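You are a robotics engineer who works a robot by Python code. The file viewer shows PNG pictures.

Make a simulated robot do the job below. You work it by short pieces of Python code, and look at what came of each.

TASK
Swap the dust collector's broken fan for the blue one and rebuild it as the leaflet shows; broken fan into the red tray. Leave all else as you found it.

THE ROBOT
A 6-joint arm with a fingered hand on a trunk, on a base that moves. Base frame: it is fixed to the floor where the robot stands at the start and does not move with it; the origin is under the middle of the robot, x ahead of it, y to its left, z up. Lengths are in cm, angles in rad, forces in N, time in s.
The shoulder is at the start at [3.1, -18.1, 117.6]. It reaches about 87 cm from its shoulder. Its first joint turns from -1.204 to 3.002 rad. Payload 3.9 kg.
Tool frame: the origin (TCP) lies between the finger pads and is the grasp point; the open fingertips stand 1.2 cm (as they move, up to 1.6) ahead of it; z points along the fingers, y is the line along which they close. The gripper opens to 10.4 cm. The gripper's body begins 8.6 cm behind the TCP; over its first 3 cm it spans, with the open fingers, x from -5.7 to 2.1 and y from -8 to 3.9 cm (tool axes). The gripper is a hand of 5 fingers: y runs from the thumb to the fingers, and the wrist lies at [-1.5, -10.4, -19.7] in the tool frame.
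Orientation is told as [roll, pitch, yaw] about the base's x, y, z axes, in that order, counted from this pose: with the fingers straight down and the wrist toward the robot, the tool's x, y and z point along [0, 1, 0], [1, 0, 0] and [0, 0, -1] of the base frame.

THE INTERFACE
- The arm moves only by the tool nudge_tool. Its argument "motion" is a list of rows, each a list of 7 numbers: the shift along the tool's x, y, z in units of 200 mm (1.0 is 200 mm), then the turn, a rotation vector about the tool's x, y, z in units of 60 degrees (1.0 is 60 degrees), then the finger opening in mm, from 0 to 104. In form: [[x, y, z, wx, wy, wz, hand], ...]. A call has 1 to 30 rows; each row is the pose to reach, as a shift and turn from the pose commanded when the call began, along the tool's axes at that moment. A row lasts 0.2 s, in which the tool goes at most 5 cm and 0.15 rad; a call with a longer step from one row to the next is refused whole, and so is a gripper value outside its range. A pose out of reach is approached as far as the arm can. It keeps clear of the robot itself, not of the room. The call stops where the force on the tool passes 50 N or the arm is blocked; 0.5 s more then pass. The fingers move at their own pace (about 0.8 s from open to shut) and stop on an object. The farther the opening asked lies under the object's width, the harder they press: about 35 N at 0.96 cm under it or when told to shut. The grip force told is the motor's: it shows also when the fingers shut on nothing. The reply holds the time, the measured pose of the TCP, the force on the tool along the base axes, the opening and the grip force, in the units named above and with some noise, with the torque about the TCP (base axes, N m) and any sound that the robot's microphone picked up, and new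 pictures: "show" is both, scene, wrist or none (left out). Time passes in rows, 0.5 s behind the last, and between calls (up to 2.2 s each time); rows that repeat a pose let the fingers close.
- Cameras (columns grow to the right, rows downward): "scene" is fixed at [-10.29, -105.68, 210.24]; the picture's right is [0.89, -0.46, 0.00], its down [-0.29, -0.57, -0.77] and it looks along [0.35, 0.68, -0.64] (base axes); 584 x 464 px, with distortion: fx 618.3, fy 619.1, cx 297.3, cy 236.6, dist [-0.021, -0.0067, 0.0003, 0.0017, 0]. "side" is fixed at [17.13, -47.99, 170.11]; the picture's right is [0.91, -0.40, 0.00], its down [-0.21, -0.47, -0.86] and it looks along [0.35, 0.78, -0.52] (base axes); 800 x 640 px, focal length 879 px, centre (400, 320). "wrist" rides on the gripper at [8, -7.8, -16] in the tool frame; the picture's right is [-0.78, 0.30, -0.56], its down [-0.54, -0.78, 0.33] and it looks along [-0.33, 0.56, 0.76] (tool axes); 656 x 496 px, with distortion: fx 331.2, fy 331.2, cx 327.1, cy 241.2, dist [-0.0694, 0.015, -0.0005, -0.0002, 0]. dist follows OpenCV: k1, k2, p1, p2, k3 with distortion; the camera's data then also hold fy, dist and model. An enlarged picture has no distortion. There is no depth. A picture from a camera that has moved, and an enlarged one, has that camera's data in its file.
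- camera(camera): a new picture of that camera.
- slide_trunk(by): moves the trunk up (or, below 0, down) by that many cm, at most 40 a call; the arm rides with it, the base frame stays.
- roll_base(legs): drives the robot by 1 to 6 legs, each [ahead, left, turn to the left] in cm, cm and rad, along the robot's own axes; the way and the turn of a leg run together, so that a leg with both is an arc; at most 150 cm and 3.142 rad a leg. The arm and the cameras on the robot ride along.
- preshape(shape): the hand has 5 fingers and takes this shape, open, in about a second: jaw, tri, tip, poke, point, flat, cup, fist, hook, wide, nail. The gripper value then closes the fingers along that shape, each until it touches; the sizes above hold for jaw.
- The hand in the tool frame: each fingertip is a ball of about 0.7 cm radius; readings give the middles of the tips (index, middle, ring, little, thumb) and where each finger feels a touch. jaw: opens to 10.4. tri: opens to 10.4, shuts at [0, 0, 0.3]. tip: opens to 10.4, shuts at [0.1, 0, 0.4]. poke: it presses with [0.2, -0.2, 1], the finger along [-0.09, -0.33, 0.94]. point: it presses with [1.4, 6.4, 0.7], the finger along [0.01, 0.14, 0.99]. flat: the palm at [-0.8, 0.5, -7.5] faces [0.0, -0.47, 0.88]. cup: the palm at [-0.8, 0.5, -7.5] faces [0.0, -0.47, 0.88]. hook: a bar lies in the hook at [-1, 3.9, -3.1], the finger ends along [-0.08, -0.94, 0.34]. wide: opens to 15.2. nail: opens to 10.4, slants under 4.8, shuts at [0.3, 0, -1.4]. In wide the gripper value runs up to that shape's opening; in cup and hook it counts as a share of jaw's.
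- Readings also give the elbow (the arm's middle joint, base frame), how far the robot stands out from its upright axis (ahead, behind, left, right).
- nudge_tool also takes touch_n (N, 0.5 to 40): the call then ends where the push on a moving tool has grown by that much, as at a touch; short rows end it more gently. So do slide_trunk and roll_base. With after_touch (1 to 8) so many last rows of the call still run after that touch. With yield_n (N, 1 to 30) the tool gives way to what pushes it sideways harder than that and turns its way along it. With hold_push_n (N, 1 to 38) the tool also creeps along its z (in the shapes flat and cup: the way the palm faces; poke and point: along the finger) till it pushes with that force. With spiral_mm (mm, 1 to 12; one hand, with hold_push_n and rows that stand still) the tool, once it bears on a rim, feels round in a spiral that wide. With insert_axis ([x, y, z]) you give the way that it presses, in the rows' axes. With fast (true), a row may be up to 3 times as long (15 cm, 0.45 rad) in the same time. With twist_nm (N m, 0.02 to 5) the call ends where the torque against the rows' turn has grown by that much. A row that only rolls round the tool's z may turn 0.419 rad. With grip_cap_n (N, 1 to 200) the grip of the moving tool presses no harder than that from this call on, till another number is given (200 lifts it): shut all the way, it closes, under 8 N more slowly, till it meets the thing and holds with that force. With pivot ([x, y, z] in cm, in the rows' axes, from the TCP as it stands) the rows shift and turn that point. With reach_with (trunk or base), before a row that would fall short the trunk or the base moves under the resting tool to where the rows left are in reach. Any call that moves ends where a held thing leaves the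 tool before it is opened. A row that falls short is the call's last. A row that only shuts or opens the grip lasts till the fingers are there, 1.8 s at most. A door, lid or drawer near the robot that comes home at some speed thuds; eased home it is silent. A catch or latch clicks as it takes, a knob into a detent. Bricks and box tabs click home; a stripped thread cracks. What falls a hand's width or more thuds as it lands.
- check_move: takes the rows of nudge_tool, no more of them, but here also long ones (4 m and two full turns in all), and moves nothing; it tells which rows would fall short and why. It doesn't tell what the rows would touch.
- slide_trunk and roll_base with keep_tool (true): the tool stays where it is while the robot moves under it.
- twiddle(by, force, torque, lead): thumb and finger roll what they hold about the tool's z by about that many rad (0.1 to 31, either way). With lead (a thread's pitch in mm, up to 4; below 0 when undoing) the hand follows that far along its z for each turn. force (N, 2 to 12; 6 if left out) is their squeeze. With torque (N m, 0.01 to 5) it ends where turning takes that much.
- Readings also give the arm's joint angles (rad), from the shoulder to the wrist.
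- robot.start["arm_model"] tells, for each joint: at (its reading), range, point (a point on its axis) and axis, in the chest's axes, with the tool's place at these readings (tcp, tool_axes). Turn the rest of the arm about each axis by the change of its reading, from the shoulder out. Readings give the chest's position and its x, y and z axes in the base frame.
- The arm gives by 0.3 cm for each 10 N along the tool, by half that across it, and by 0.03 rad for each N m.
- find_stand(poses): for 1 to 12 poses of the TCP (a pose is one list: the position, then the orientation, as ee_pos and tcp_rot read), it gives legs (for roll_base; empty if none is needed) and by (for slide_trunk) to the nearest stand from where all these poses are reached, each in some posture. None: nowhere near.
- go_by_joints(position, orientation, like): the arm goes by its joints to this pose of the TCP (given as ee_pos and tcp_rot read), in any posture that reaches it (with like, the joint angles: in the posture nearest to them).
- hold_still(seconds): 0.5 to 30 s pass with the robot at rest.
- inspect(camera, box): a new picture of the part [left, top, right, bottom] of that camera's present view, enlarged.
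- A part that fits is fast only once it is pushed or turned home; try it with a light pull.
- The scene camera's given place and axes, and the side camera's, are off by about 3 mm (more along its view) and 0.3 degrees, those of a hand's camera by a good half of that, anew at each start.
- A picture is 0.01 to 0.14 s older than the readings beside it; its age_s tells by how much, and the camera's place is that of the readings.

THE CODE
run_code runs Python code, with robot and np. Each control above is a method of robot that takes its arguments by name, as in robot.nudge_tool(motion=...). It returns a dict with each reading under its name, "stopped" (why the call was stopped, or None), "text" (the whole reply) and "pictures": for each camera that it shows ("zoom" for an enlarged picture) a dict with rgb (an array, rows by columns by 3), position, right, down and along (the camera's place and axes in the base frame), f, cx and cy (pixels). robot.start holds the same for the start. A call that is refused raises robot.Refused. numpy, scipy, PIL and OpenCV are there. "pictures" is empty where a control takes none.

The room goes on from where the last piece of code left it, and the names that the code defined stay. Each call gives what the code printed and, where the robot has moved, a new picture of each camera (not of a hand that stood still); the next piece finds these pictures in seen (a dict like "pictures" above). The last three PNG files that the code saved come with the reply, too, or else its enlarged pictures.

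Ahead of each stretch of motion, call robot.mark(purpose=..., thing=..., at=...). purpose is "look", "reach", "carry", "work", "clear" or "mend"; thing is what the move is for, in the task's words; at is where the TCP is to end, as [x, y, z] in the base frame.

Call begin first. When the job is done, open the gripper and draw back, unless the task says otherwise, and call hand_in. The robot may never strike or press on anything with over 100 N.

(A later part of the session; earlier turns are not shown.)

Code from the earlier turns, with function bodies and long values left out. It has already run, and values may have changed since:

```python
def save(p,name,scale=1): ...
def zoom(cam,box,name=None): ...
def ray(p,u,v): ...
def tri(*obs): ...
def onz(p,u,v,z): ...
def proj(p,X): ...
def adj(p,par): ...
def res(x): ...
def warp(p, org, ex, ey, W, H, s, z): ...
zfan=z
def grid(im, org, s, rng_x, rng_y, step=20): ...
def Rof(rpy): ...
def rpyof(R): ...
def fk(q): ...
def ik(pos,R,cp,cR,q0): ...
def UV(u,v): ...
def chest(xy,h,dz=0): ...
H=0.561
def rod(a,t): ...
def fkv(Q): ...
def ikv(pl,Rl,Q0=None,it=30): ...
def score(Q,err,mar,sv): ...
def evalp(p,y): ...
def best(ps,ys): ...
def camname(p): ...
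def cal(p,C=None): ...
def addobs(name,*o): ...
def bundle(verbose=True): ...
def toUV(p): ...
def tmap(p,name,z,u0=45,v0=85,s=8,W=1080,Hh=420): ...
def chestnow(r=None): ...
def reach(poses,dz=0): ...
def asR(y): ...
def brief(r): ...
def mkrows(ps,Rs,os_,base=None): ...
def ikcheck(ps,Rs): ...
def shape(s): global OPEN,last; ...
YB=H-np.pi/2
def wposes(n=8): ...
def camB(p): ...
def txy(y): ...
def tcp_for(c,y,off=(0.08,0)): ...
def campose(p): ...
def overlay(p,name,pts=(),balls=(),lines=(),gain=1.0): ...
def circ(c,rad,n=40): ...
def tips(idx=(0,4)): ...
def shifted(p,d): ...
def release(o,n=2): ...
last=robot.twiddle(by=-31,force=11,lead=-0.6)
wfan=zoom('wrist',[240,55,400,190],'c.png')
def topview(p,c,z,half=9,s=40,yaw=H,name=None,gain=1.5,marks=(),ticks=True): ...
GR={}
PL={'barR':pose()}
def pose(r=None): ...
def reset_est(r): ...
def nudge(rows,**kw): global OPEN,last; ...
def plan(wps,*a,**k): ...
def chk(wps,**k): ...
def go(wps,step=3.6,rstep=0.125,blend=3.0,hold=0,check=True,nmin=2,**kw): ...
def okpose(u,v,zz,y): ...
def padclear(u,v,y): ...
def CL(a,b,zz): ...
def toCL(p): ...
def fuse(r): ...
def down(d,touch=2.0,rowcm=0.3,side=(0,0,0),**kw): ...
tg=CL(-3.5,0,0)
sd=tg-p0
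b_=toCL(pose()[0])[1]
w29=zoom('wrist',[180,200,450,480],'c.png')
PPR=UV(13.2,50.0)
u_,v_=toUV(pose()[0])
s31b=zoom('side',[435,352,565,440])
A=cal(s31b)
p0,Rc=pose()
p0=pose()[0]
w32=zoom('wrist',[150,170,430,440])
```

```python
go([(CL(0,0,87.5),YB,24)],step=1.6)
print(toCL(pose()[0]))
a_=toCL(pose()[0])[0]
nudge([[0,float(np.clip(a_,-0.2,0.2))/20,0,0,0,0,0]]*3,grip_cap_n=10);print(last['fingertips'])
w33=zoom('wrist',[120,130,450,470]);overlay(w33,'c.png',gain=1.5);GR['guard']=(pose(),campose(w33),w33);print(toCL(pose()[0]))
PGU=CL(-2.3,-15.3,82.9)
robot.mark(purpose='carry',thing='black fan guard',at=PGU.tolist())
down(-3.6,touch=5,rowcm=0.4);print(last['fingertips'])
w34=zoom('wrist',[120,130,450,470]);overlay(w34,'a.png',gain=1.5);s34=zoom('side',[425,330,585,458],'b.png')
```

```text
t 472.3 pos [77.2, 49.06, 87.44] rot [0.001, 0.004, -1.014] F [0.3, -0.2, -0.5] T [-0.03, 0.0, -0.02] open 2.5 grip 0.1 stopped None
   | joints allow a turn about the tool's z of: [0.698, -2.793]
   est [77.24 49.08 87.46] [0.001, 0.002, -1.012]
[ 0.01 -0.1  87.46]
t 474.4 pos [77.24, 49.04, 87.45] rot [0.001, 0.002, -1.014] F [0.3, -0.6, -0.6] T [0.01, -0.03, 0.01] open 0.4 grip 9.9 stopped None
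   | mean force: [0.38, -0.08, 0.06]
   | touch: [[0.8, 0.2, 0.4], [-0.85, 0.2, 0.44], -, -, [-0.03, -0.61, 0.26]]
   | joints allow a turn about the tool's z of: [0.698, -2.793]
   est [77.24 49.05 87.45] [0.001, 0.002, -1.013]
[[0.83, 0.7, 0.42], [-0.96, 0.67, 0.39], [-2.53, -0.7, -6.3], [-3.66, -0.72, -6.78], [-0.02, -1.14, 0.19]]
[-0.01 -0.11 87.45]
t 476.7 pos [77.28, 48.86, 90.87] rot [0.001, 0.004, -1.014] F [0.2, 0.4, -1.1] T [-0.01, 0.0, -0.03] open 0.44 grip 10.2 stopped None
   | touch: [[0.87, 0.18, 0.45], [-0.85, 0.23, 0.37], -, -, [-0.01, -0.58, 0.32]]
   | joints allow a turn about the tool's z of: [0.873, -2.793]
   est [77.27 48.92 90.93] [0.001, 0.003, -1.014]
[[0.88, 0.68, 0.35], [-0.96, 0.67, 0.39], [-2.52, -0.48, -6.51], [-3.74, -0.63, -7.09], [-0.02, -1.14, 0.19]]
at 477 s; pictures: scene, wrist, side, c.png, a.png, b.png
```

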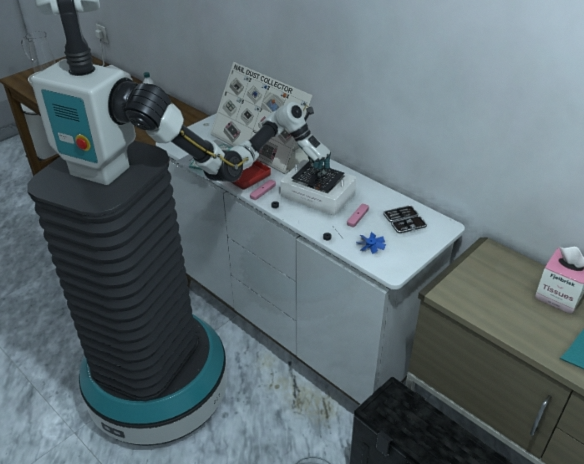

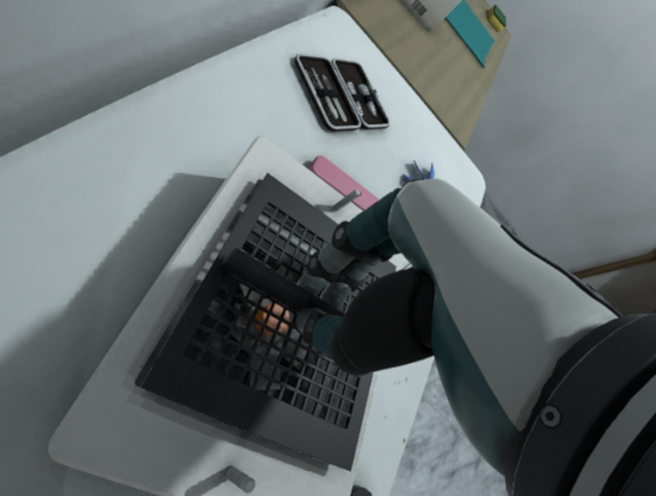

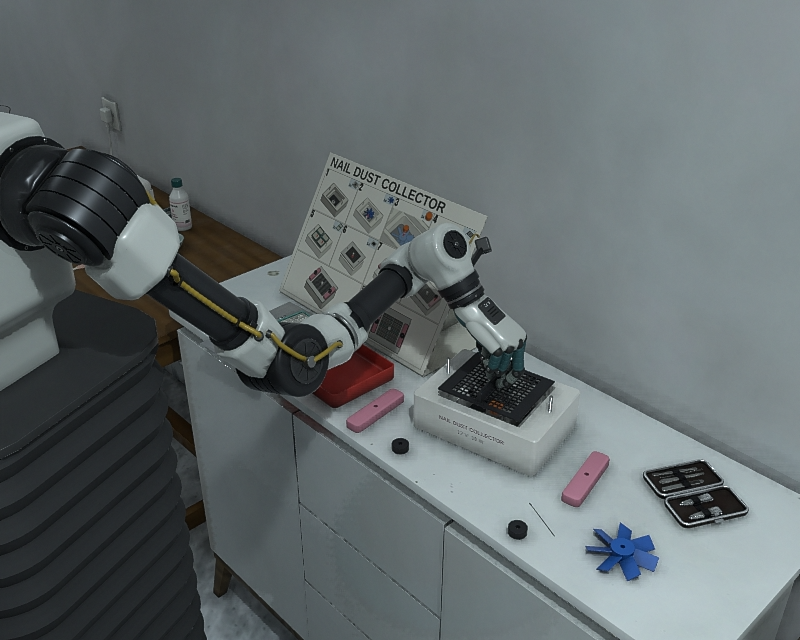

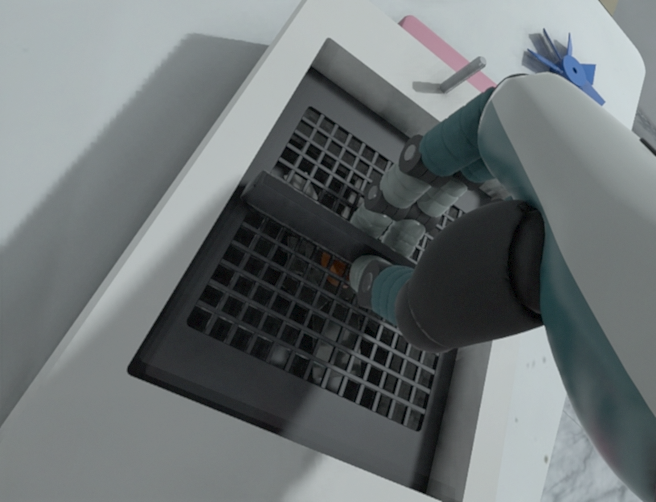

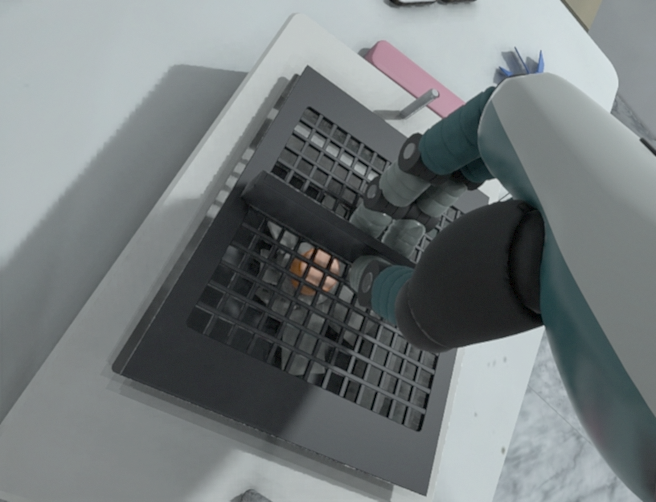

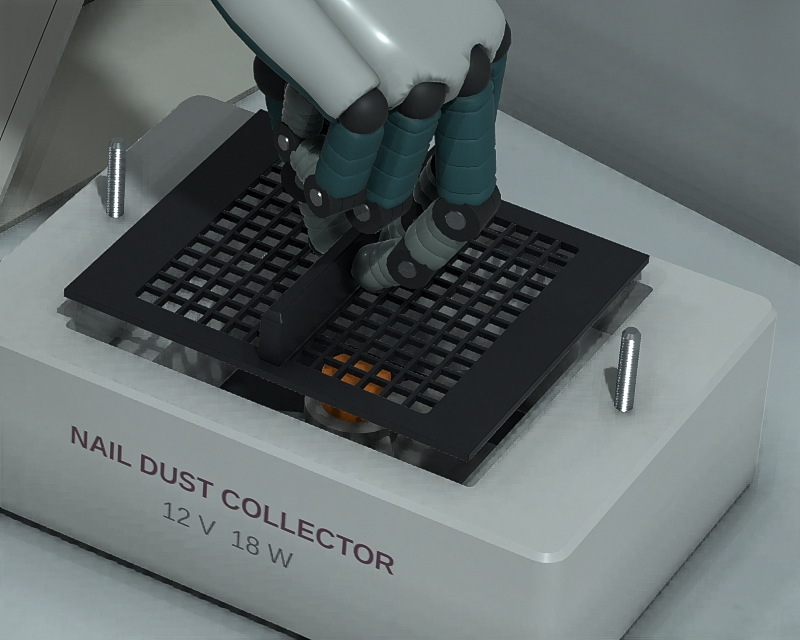

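```python
PGU=CL(-2.2,-15.4,82.9)
go([(CL(0,-1.5,91.9),YB,None),(CL(-0.3,-8,91.9),None,None),(CL(-2.2,-15.6,91.7),None,None),(CL(-2.2,-15.4,84.3),None,None)],step=2.8,blend=1.2)
print(toCL(pose()[0]),toUV(pose()[0]))
down(2.0,touch=2.0,rowcm=0.25);PL['guard']=pose();print(toCL(pose()[0]),toUV(pose()[0]))
s35=zoom('side',[380,340,600,530],'a.png');w35=zoom('wrist',[120,130,450,470],'b.png')
```

```text
t 479.8 pos [65.57, 38.92, 84.45] rot [-0.001, -0.005, -1.01] F [0.6, 0.3, -0.3] T [0.04, 0.01, 0.01] open 0.44 grip 10.1 stopped None
   | touch: [[0.88, 0.21, 0.43], [-0.9, 0.24, 0.4], -, -, [-0.05, -0.61, 0.26]]
   | joints allow a turn about the tool's z of: [0.698, -1.745]
   est [65.55 38.95 84.42] [-0.001, -0.003, -1.01]
[ -2.34 -15.39  84.42] [4.15 1.17]
t 482.0 pos [65.66, 39.0, 82.89] rot [-0.003, -0.006, -1.01] F [0.8, 0.1, 0.5] T [-0.04, 0.03, -0.02] open 0.26 grip 9.7 stopped stopped in row 8: the force on the tool changed by as much as was asked; the commanded pose now lies on the row's line, as far along as the tool got
   | touch: [[0.9, 0.3, 0.34], [-0.88, 0.22, 0.43], -, -, [-0.02, -0.53, 0.24]]
   | joints allow a turn about the tool's z of: [0.698, -1.745]
   | stopped in row 8: the force on the tool changed by as much as was asked; the commanded pose now lies on the row's line, as far along as the tool got
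   est [65.62 38.98 82.89] [-0.002, -0.005, -1.01]
[ -2.35 -15.3   82.89] [4.23 1.18]
at 482 s; pictures: scene, wrist, side, a.png, b.png
```

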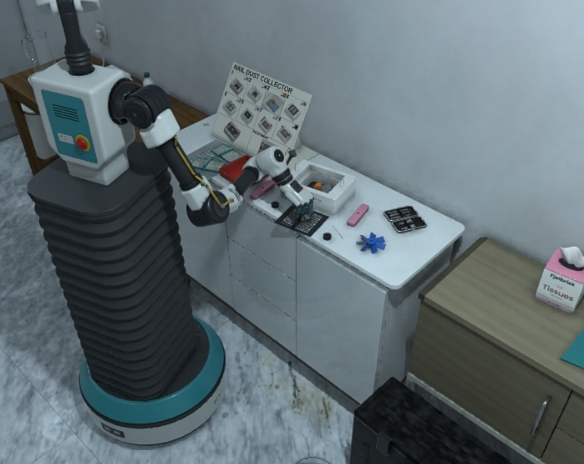

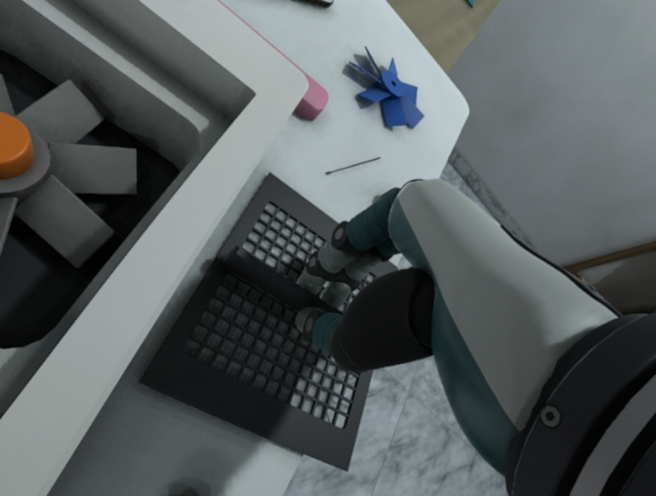

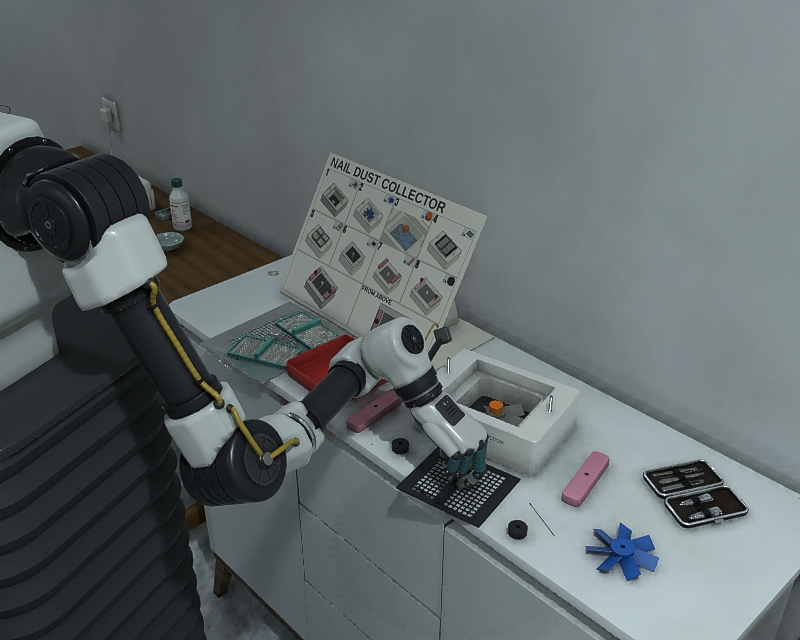

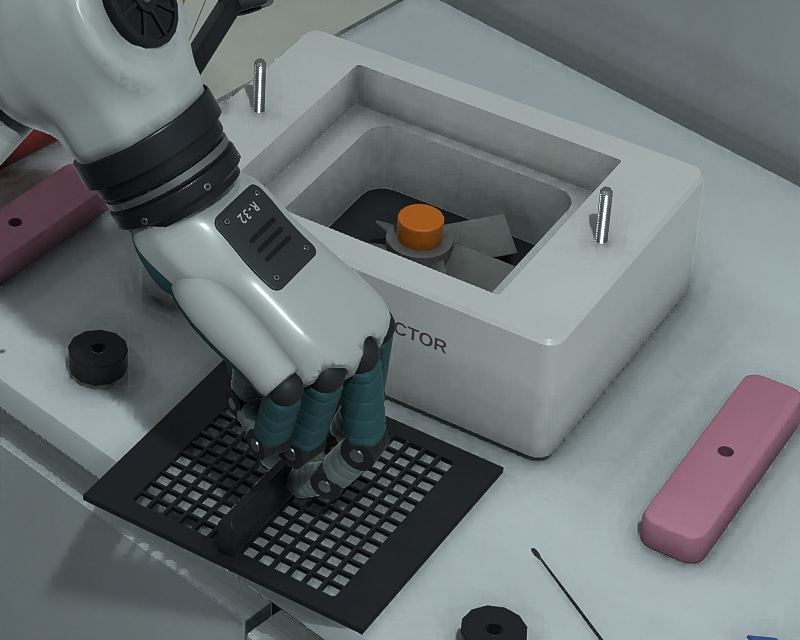

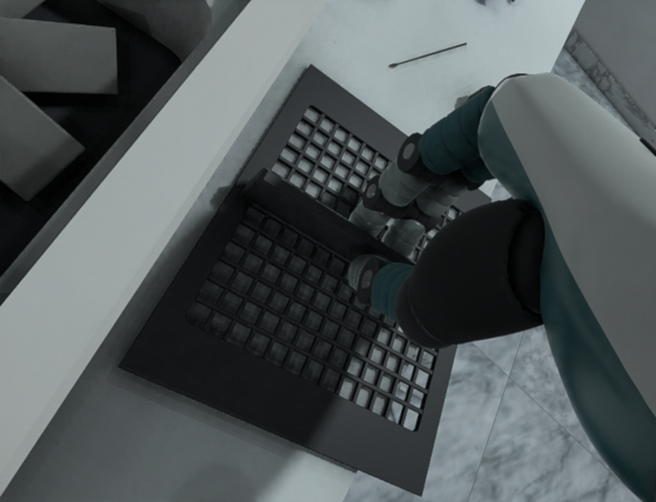

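```python
w36=zoom('wrist',[0,40,240,300]);s36=zoom('side',[465,380,535,436],'c.png')
robot.mark(purpose='clear',thing='black fan guard',at=[PGU[0],PGU[1],88])
p0,Rc=pose();nudge(mkrows([p0+[0,0,0.1]],[Rc],[26]))
robot.mark(purpose='reach',thing='orange cap',at=CL(0,0,84.9).tolist())
p0=pose()[0]
go([([p0[0],p0[1],87.5],None,None),(CL(-1.5,-12,91.5),-0.75,None),(CL(0,-2,93),0.2,None),(CL(0,0,90.5),H,40)],blend=2.5,rstep=0.13)
print(toCL(pose()[0]))
w37=zoom('wrist',[170,210,390,410]);overlay(w37,'a.png',gain=1.5);s37=zoom('side',[445,345,555,440],'b.png')
```

```text
t 483.5 pos [65.65, 39.02, 82.9] rot [-0.001, -0.005, -1.01] F [0.4, 0.1, -0.8] T [-0.01, 0.0, 0.03] open 2.59 grip 0.0 stopped None
   | joints allow a turn about the tool's z of: [0.698, -1.745]
   est [65.64 39.01 82.93] [-0.001, -0.005, -1.01]
t 486.9 pos [77.21, 49.08, 90.58] rot [0.002, 0.003, 0.565] F [0.4, 0.4, -0.4] T [0.01, -0.01, 0.02] open 3.88 grip 0.1 stopped None
   | joints allow a turn about the tool's z of: [2.443, -1.222]
   est [77.23 49.09 90.57] [0.002, 0.002, 0.564]
[ 0.03 -0.11 90.57]
at 487 s; pictures: scene, wrist, side, c.png, a.png, b.png
```

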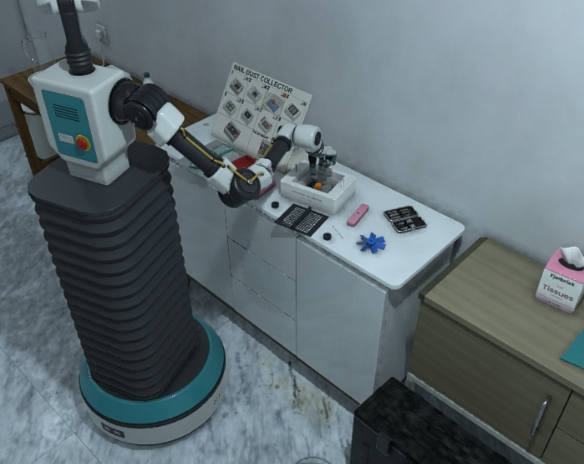

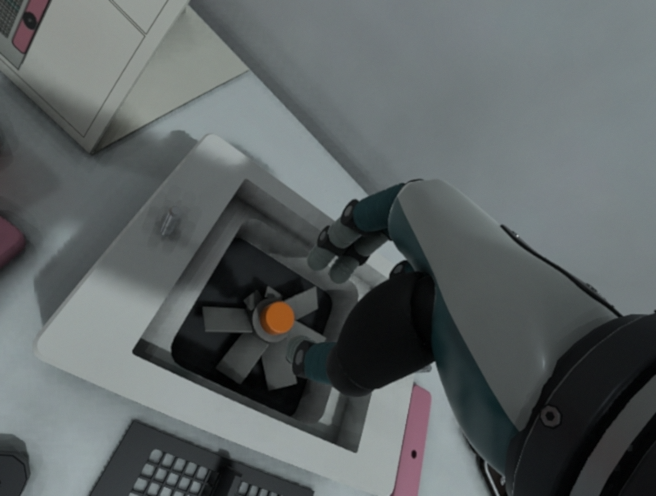

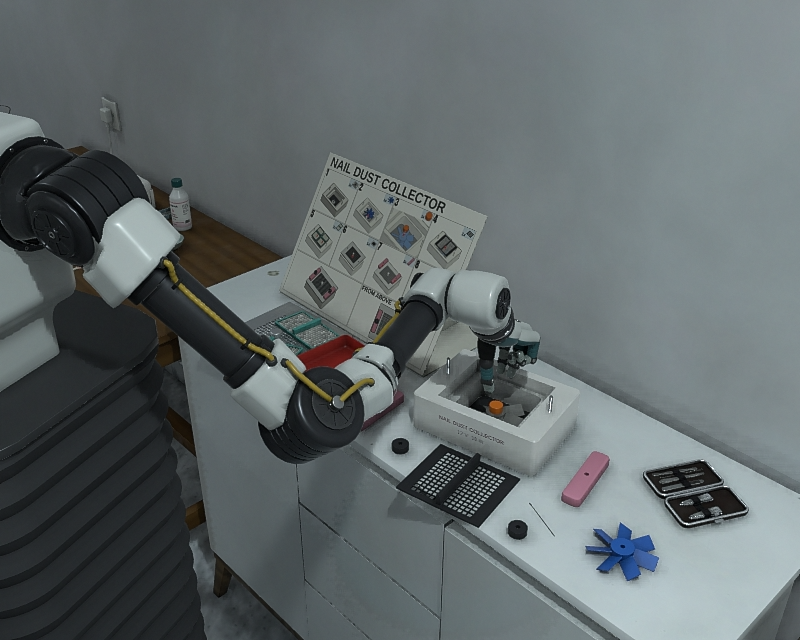

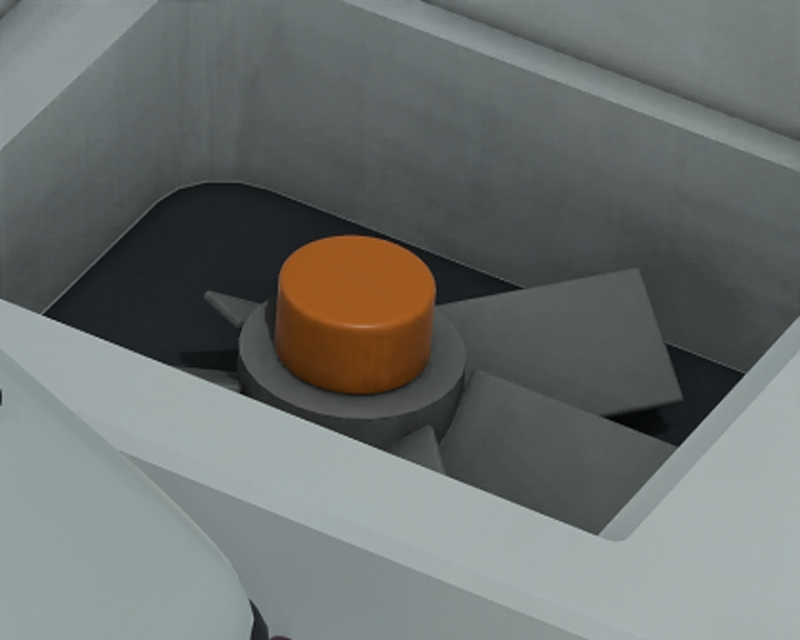

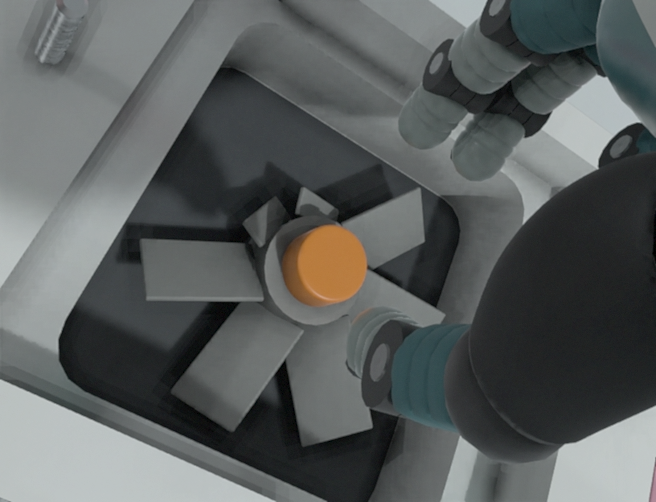

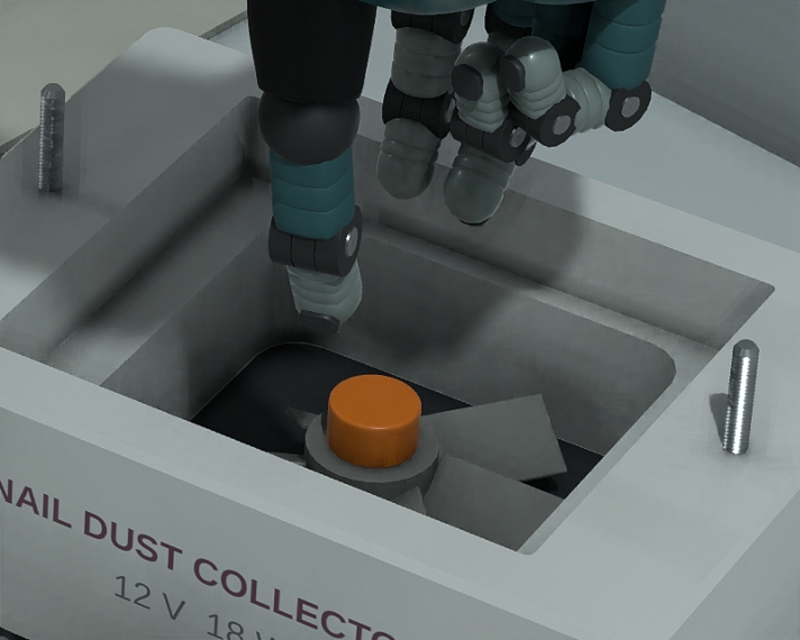

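```python
A,B=cal(s36),cal(w37)
c,e=tri((A,357,281),(B,331,262));print('cap top',toCL(c),e);CAPT=c
for k,a,b in[('blade hi',(638,269),(419,187)),('blade lo',(682,400),(424,243)),('stub',(206,294),(302,187))]:
    c,e=tri((A,*a),(B,*b));print(k,toCL(c),np.hypot(*toCL(c)[:2]),e)
def zon(p,u,v,xy):
    o,d=ray(p,u,v);t=((np.array(xy)-o[:2])@d[:2])/(d[:2]@d[:2]);return o+t*d
d=(CAPT-A['position'])@A['along'];print('cap dia',157*d/A['f'],'hub dia',229*d/A['f'])
print('hub top z',zon(A,352,355,CAPT[:2]))
ZF=cal(zfan);WF=cal(wfan);c,e=tri((ZF,380,288),(WF,355,232));print('blue hub top',c,e);FANT=c
for k,a,b in[('hi',(357,68),None),('blade W hi',(36,284),(148,313)),('blade W lo',(56,322),(231,356))]:
    if b: c,e=tri((ZF,*a),(WF,*b));print(k,c-FANT,e)
overlay(w37,'a.png',gain=1.5,lines=[circ(CAPT,1.1),circ(CAPT-[0,0,1.15],1.6)])
topview(zfan,FANT,FANT[2]-0.25,half=6,s=55,name='b.png');topview(wfan,FANT,FANT[2]-0.25,half=6,s=55,name='c.png')
```

```text
cap top [ 0.03 -0.06 85.51] [0.04, 0.04]
blade hi [-2.33  4.19 84.09] 4.795162059745176 [0.0, 0.0]
blade lo [-3.72  3.   83.09] 4.772997279082619 [0.01, 0.01]
stub [ 2.09  1.12 84.32] 2.370406783219913 [0.94, 0.94]
cap dia 2.2011916898645936 hub dia 3.21065539477065
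hub top z [77.29 49.1  84.24]
blue hub top [79.26 17.64 82.63] [0.03, 0.03]
blade W hi [-1.03  4.57 -2.6 ] [1.53, 1.53]
blade W lo [-1.99  3.34 -2.26] [1.06, 1.06]
at 487 s; pictures: a.png, b.png, c.png
```

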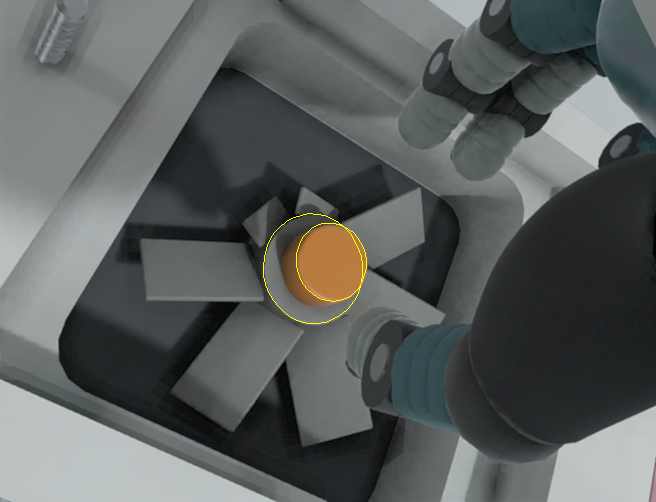

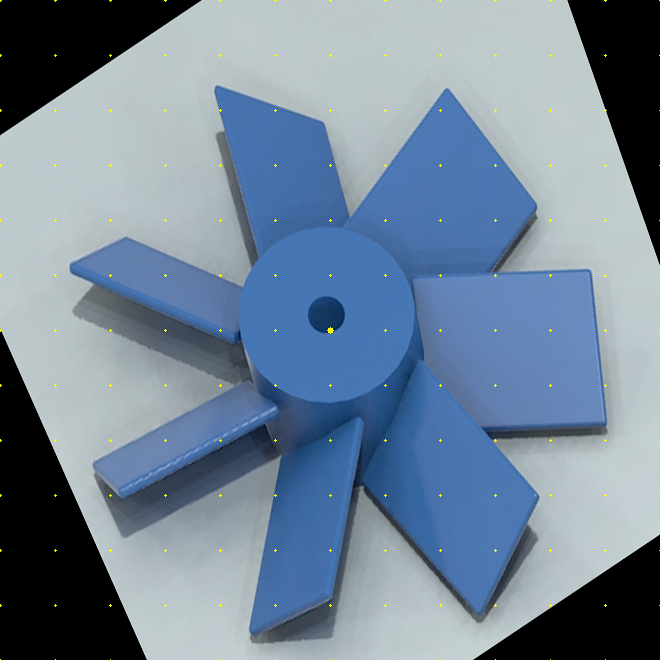

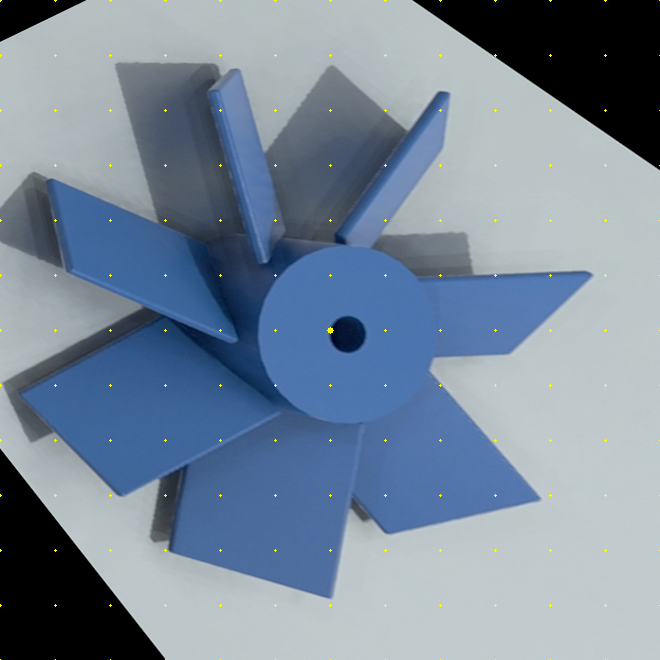

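```python
tg=np.array([CAPT[0],CAPT[1],85.4])
robot.mark(purpose='reach',thing='orange cap',at=tg.tolist())
go([(tg,H,34)],step=1.6,hold=1);print(toCL(pose()[0]))
d=tg-pose()[0];p0,Rc=pose()
nudge(mkrows([p0+d]*3,[Rc]*3,[5]*3),grip_cap_n=16);print(last['fingertips'],toCL(pose()[0]))
w38=zoom('wrist',[250,240,390,360]);overlay(w38,'c.png',gain=1.5);GR['cap']=(pose(),campose(w38),w38)
robot.mark(purpose='work',thing='orange cap',at=[tg[0],tg[1],87])
down(-1.5,touch=5,rowcm=0.1);print(last['fingertips'])
w39=zoom('wrist',[250,240,390,360]);overlay(w39,'a.png',gain=1.5);s39=zoom('side',[405,345,585,485],'b.png')
```

```text
t 488.5 pos [77.38, 49.2, 85.26] rot [0.0, -0.001, 0.563] F [0.8, -0.2, 0.8] T [0.02, 0.02, 0.01] open 3.58 grip 0.1 stopped None
   | joints allow a turn about the tool's z of: [2.094, -1.047]
   est [77.35 49.18 85.3 ] [0.0, -0.001, 0.562]
[ 0.04  0.04 85.3 ]
t 489.6 pos [77.27, 49.01, 85.29] rot [0.0, 0.001, 0.563] F [-2.5, -0.9, 0.0] T [0.0, 0.04, 0.04] open 1.72 grip 15.9 stopped None
   | mean force: [-0.45, -0.26, 0.1]
   | touch: [[0.63, 0.91, 0.28], [-0.74, 1.04, 0.25], -, -, [0.04, -1.12, 0.22]]
   | joints allow a turn about the tool's z of: [2.269, -1.047]
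   est [77.27 49.04 85.33] [-0.0, 0.0, 0.563]
[[0.92, 1.29, 0.38], [-0.88, 1.24, 0.28], [-2.57, -0.59, -5.77], [-3.65, -0.73, -6.53], [0.07, -1.65, 0.18]] [-0.03 -0.09 85.33]
t 493.1 pos [77.32, 49.11, 86.91] rot [0.0, -0.001, 0.563] F [0.1, 0.2, 1.2] T [-0.02, 0.01, 0.02] open 1.53 grip 11.5 stopped None
   | touch: [[0.69, 0.85, 0.29], [-0.62, 0.86, 0.09], -, -, [0.08, -0.93, 0.19]]
   | joints allow a turn about the tool's z of: [2.269, -1.047]
   | heard: pop
   est [77.3  49.09 86.88] [0.0, -0.0, 0.563]
[[0.92, 1.29, 0.38], [-0.88, 1.24, 0.28], [-2.43, -0.41, -6.57], [-3.69, -0.47, -7.05], [0.07, -1.65, 0.18]]
at 493 s; pictures: scene, wrist, side, c.png, a.png, b.png
```

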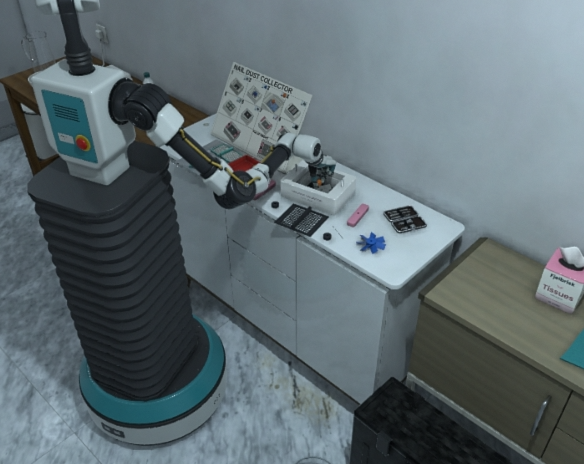

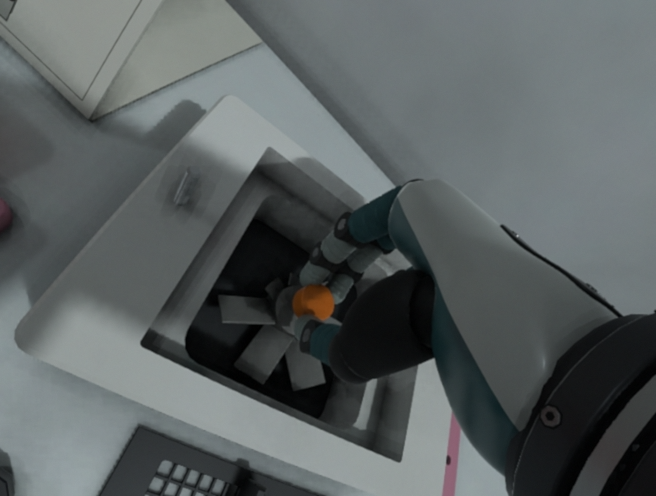

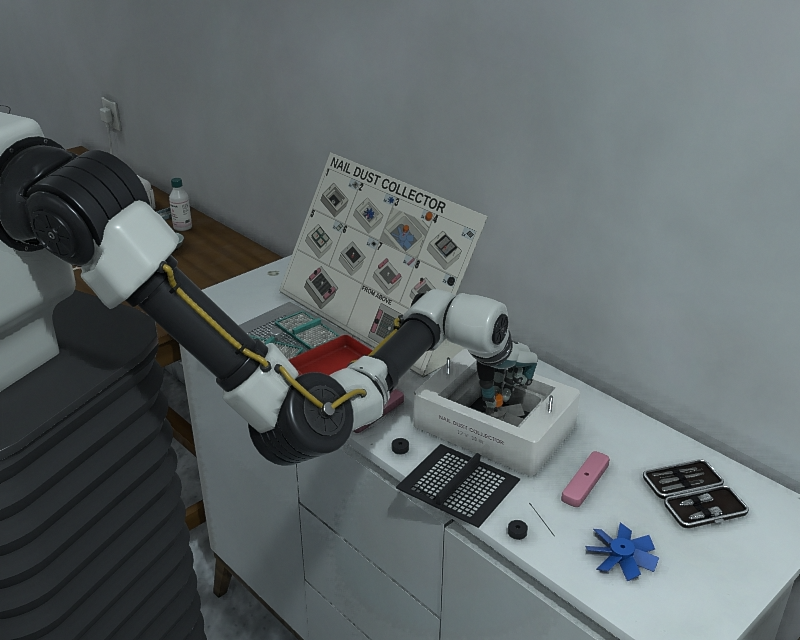

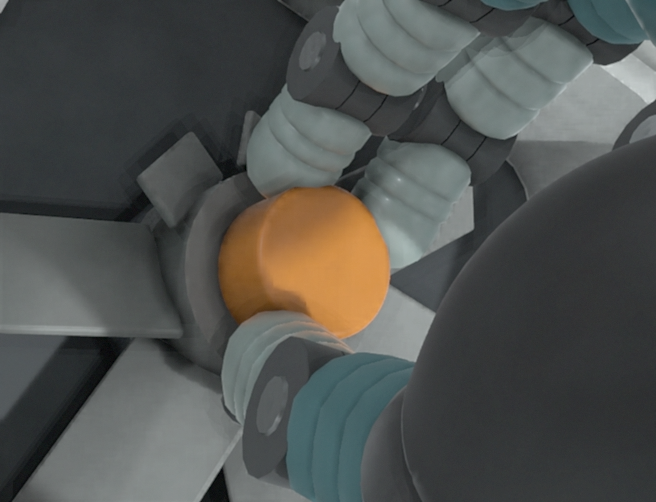

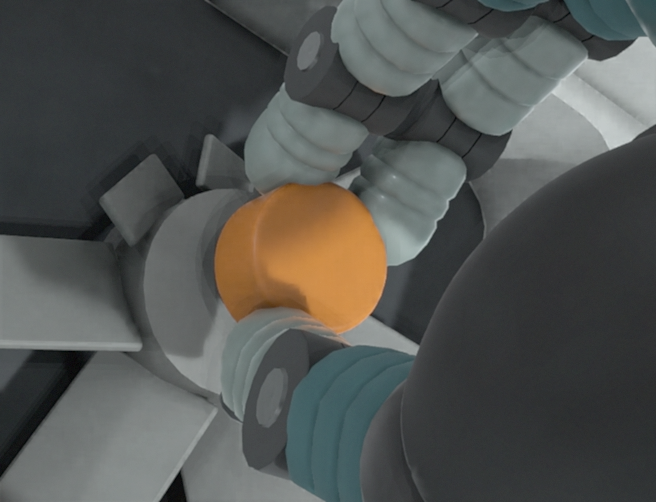

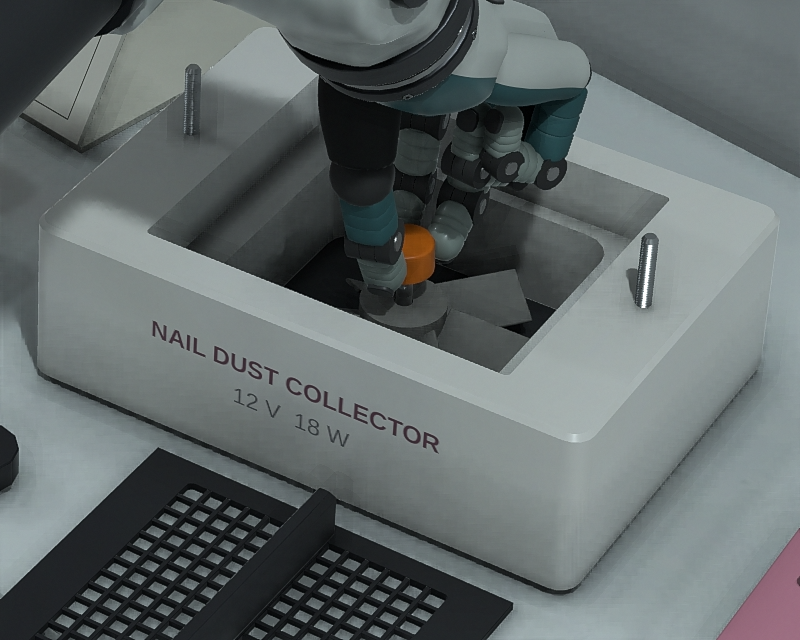

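```python
PC=CL(2.3,-14.6,82.5)
robot.mark(purpose='carry',thing='orange cap',at=PC.tolist())
go([(CL(0,-0.3,91.2),H,None),(CL(2.0,-13,91.0),0.15,None),(CL(2.3,-14.6,87),0.15,None),(CL(2.3,-14.6,83.8),0.15,None)],step=3.2,blend=2.0,grip_cap_n=10)
down(2.0,touch=2.0,rowcm=0.25);PL['cap']=pose();print(toCL(pose()[0]))
s40=zoom('side',[465,380,535,436],'a.png');w40=zoom('wrist',[250,240,390,360],'b.png')
```

```text
t 495.4 pos [63.52, 43.44, 83.86] rot [-0.005, -0.003, 0.144] F [0.8, 0.3, 0.7] T [-0.02, 0.0, -0.02] open 1.5 grip 10.5 stopped None
   | touch: [[0.58, 0.91, 0.34], [-0.63, 0.91, 0.4], -, -, [0.09, -1.16, 0.31]]
   | joints allow a turn about the tool's z of: [1.745, -2.618]
   est [63.57 43.41 83.85] [-0.003, -0.002, 0.146]
t 497.3 pos [63.6, 43.26, 82.52] rot [-0.005, -0.001, 0.144] F [0.5, -0.6, 1.2] T [0.03, -0.01, 0.01] open 1.49 grip 9.5 stopped stopped in row 7: the force on the tool changed by as much as was asked; the commanded pose now lies on the row's line, as far along as the tool got
   | touch: [[0.6, 0.94, 0.32], [-0.62, 0.86, 0.32], -, -, [0.05, -1.2, 0.34]]
   | joints allow a turn about the tool's z of: [1.745, -2.618]
   | stopped in row 7: the force on the tool changed by as much as was asked; the commanded pose now lies on the row's line, as far along as the tool got
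   est [63.59 43.31 82.52] [-0.004, -0.001, 0.145]
[  2.39 -14.73  82.52]
at 497 s; pictures: scene, wrist, side, a.png, b.png
```

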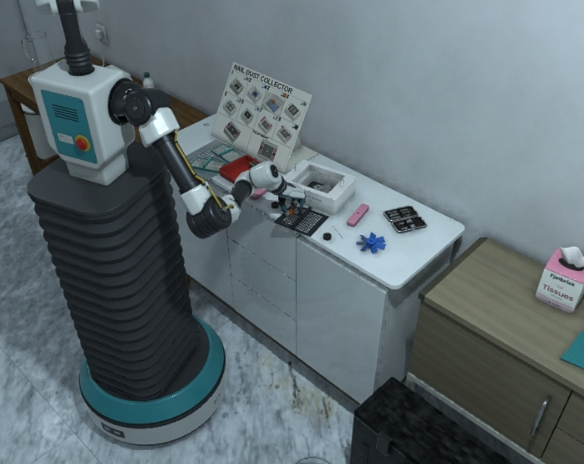

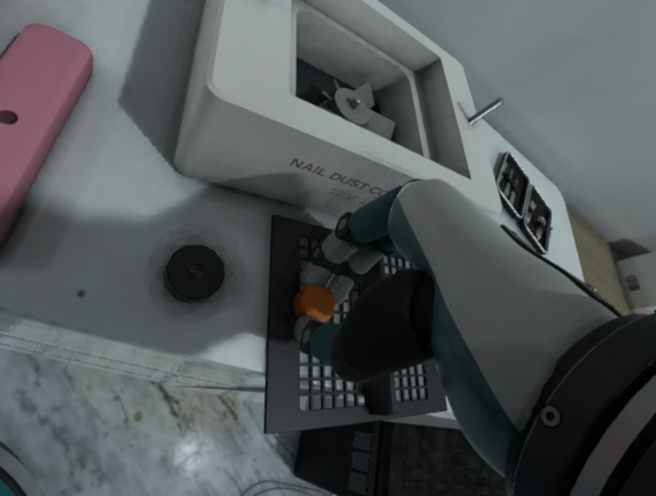

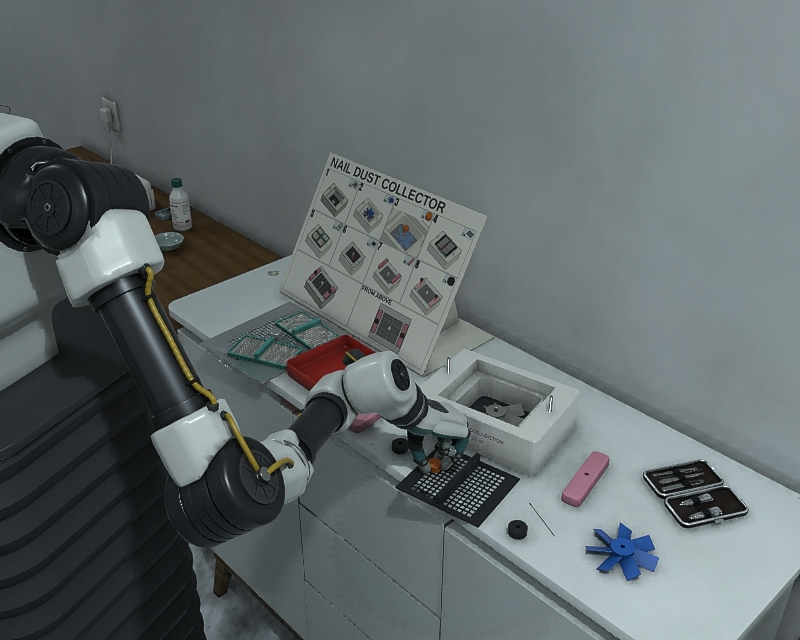

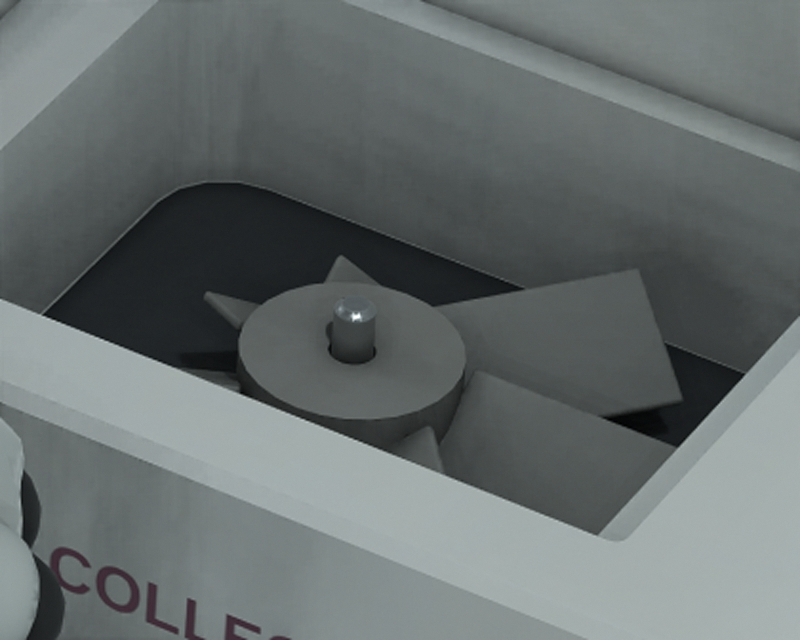

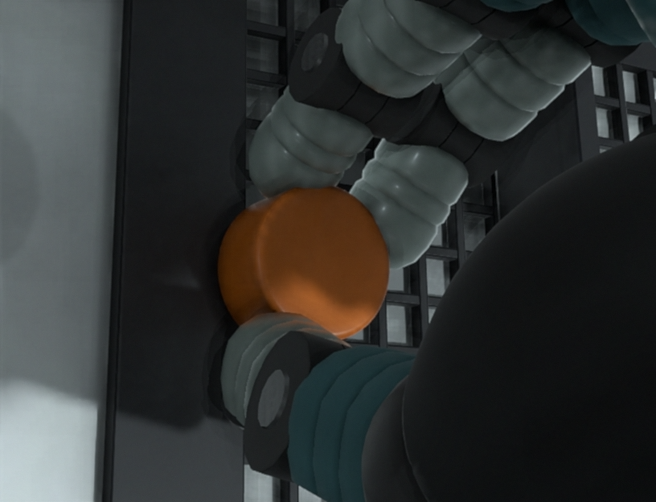

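```python
SH=np.array([CAPT[0],CAPT[1],84.27])
topview(w37,SH,84.07,half=6,s=55,name='a.png')
B=cal(w37)
def ang(p,c): return np.arctan2(p[1]-c[1],p[0]-c[0])
hi=[onz(B,*q,84.07) for q in((419,187),(147,300),(233,432),(372,428))]
P7=2*np.pi/7
aa=np.array([ang(p,SH) for p in hi]);print(aa,[np.linalg.norm(p[:2]-SH[:2]) for p in hi],aa%P7)
ZF=cal(zfan);hb=[onz(ZF,*q,FANT[2]-0.2) for q in((357,68),(622,180),(713,389),(549,541),(247,511),(56,322),(109,126))]
ab=np.array([ang(p,FANT) for p in hb]);print(ab,[round(np.linalg.norm(p[:2]-FANT[:2]),2) for p in hb],ab%P7)
```

```text
[ 0.05  2.77 -2.61 -1.73] [np.float64(4.871674309757912), np.float64(4.770892198794468), np.float64(4.84127590960904), np.float64(4.910575219310572)] [0.05 0.08 0.08 0.07]
[ 1.    0.1  -0.79 -1.69 -2.58  2.82  1.9 ] [np.float64(4.81), np.float64(4.84), np.float64(4.85), np.float64(4.88), np.float64(4.94), np.float64(4.84), np.float64(4.82)] [0.1  0.1  0.1  0.11 0.11 0.13 0.11]
at 497 s; pictures: a.png
```

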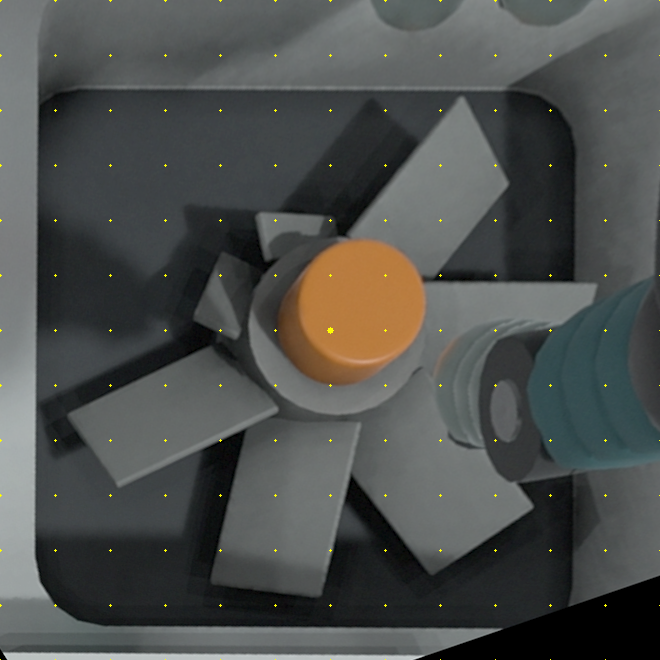

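```python
robot.mark(purpose='clear',thing='orange cap',at=[PC[0],PC[1],88])
p0,Rc=pose();nudge(mkrows([p0+[0,0,0.1]],[Rc],[36]))
w41=zoom('wrist',[250,240,390,360],'c.png')
YF=0.151
tg=tcp_for([SH[0],SH[1],86.2],YF,(0.0,-0.08))
robot.mark(purpose='reach',thing='broken fan',at=[tg[0],tg[1],84.8])
p0=pose()[0]
go([([p0[0],p0[1],87.5],None,None),(CL(1.8,-11.5,91.2),YF,39),([tg[0],tg[1],91.5],None,None),(tg,YF,39)],blend=2.0,step=3.2)
sd=tg-pose()[0];sd[2]=0;print(sd)
down(2.2,touch=2.5,rowcm=0.2,side=sd);print(last['fingertips'],toCL(pose()[0]))
w42=zoom('wrist',[240,230,400,370]);overlay(w42,'a.png',gain=1.5);s42=zoom('side',[465,380,535,436],'b.png')
```

```text
t 498.0 pos [63.74, 43.36, 82.67] rot [-0.005, -0.001, 0.144] F [0.2, 0.5, 0.7] T [0.02, 0.01, 0.01] open 1.96 grip 0.1 stopped None
   | joints allow a turn about the tool's z of: [1.745, -2.618]
   est [63.69 43.34 82.65] [-0.005, -0.001, 0.144]
t 500.6 pos [77.33, 49.15, 86.0] rot [0.006, -0.001, 0.155] F [-0.1, -0.3, 0.3] T [0.02, 0.0, -0.01] open 3.9 grip 0.1 stopped None
   | joints allow a turn about the tool's z of: [1.745, -1.571]
   est [77.33 49.14 86.05] [0.004, -0.001, 0.153]
[ 0.01 -0.02  0.  ]
t 503.0 pos [77.42, 49.27, 84.64] rot [0.006, -0.003, 0.154] F [1.1, -0.3, 1.1] T [-0.02, -0.02, 0.0] open 3.84 grip 0.1 stopped stopped in row 10: the force on the tool changed by as much as was asked; the commanded pose now lies on the row's line, as far along as the tool got
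   | touch: [[0.26, 2.54, 0.71], [-0.42, 2.49, 1.2], -, -, -]
   | joints allow a turn about the tool's z of: [1.745, -1.396]
   | stopped in row 10: the force on the tool changed by as much as was asked; the commanded pose now lies on the row's line, as far along as the tool got
   est [77.4  49.23 84.64] [0.005, -0.002, 0.154]
[[0.9, 2.62, 0.36], [-0.86, 2.56, 0.38], [-2.43, -0.73, -5.49], [-3.62, -0.88, -6.18], [0.03, -2.69, 0.34]] [ 0.05  0.11 84.64]
at 503 s; pictures: scene, wrist, side, c.png, a.png, b.png
```

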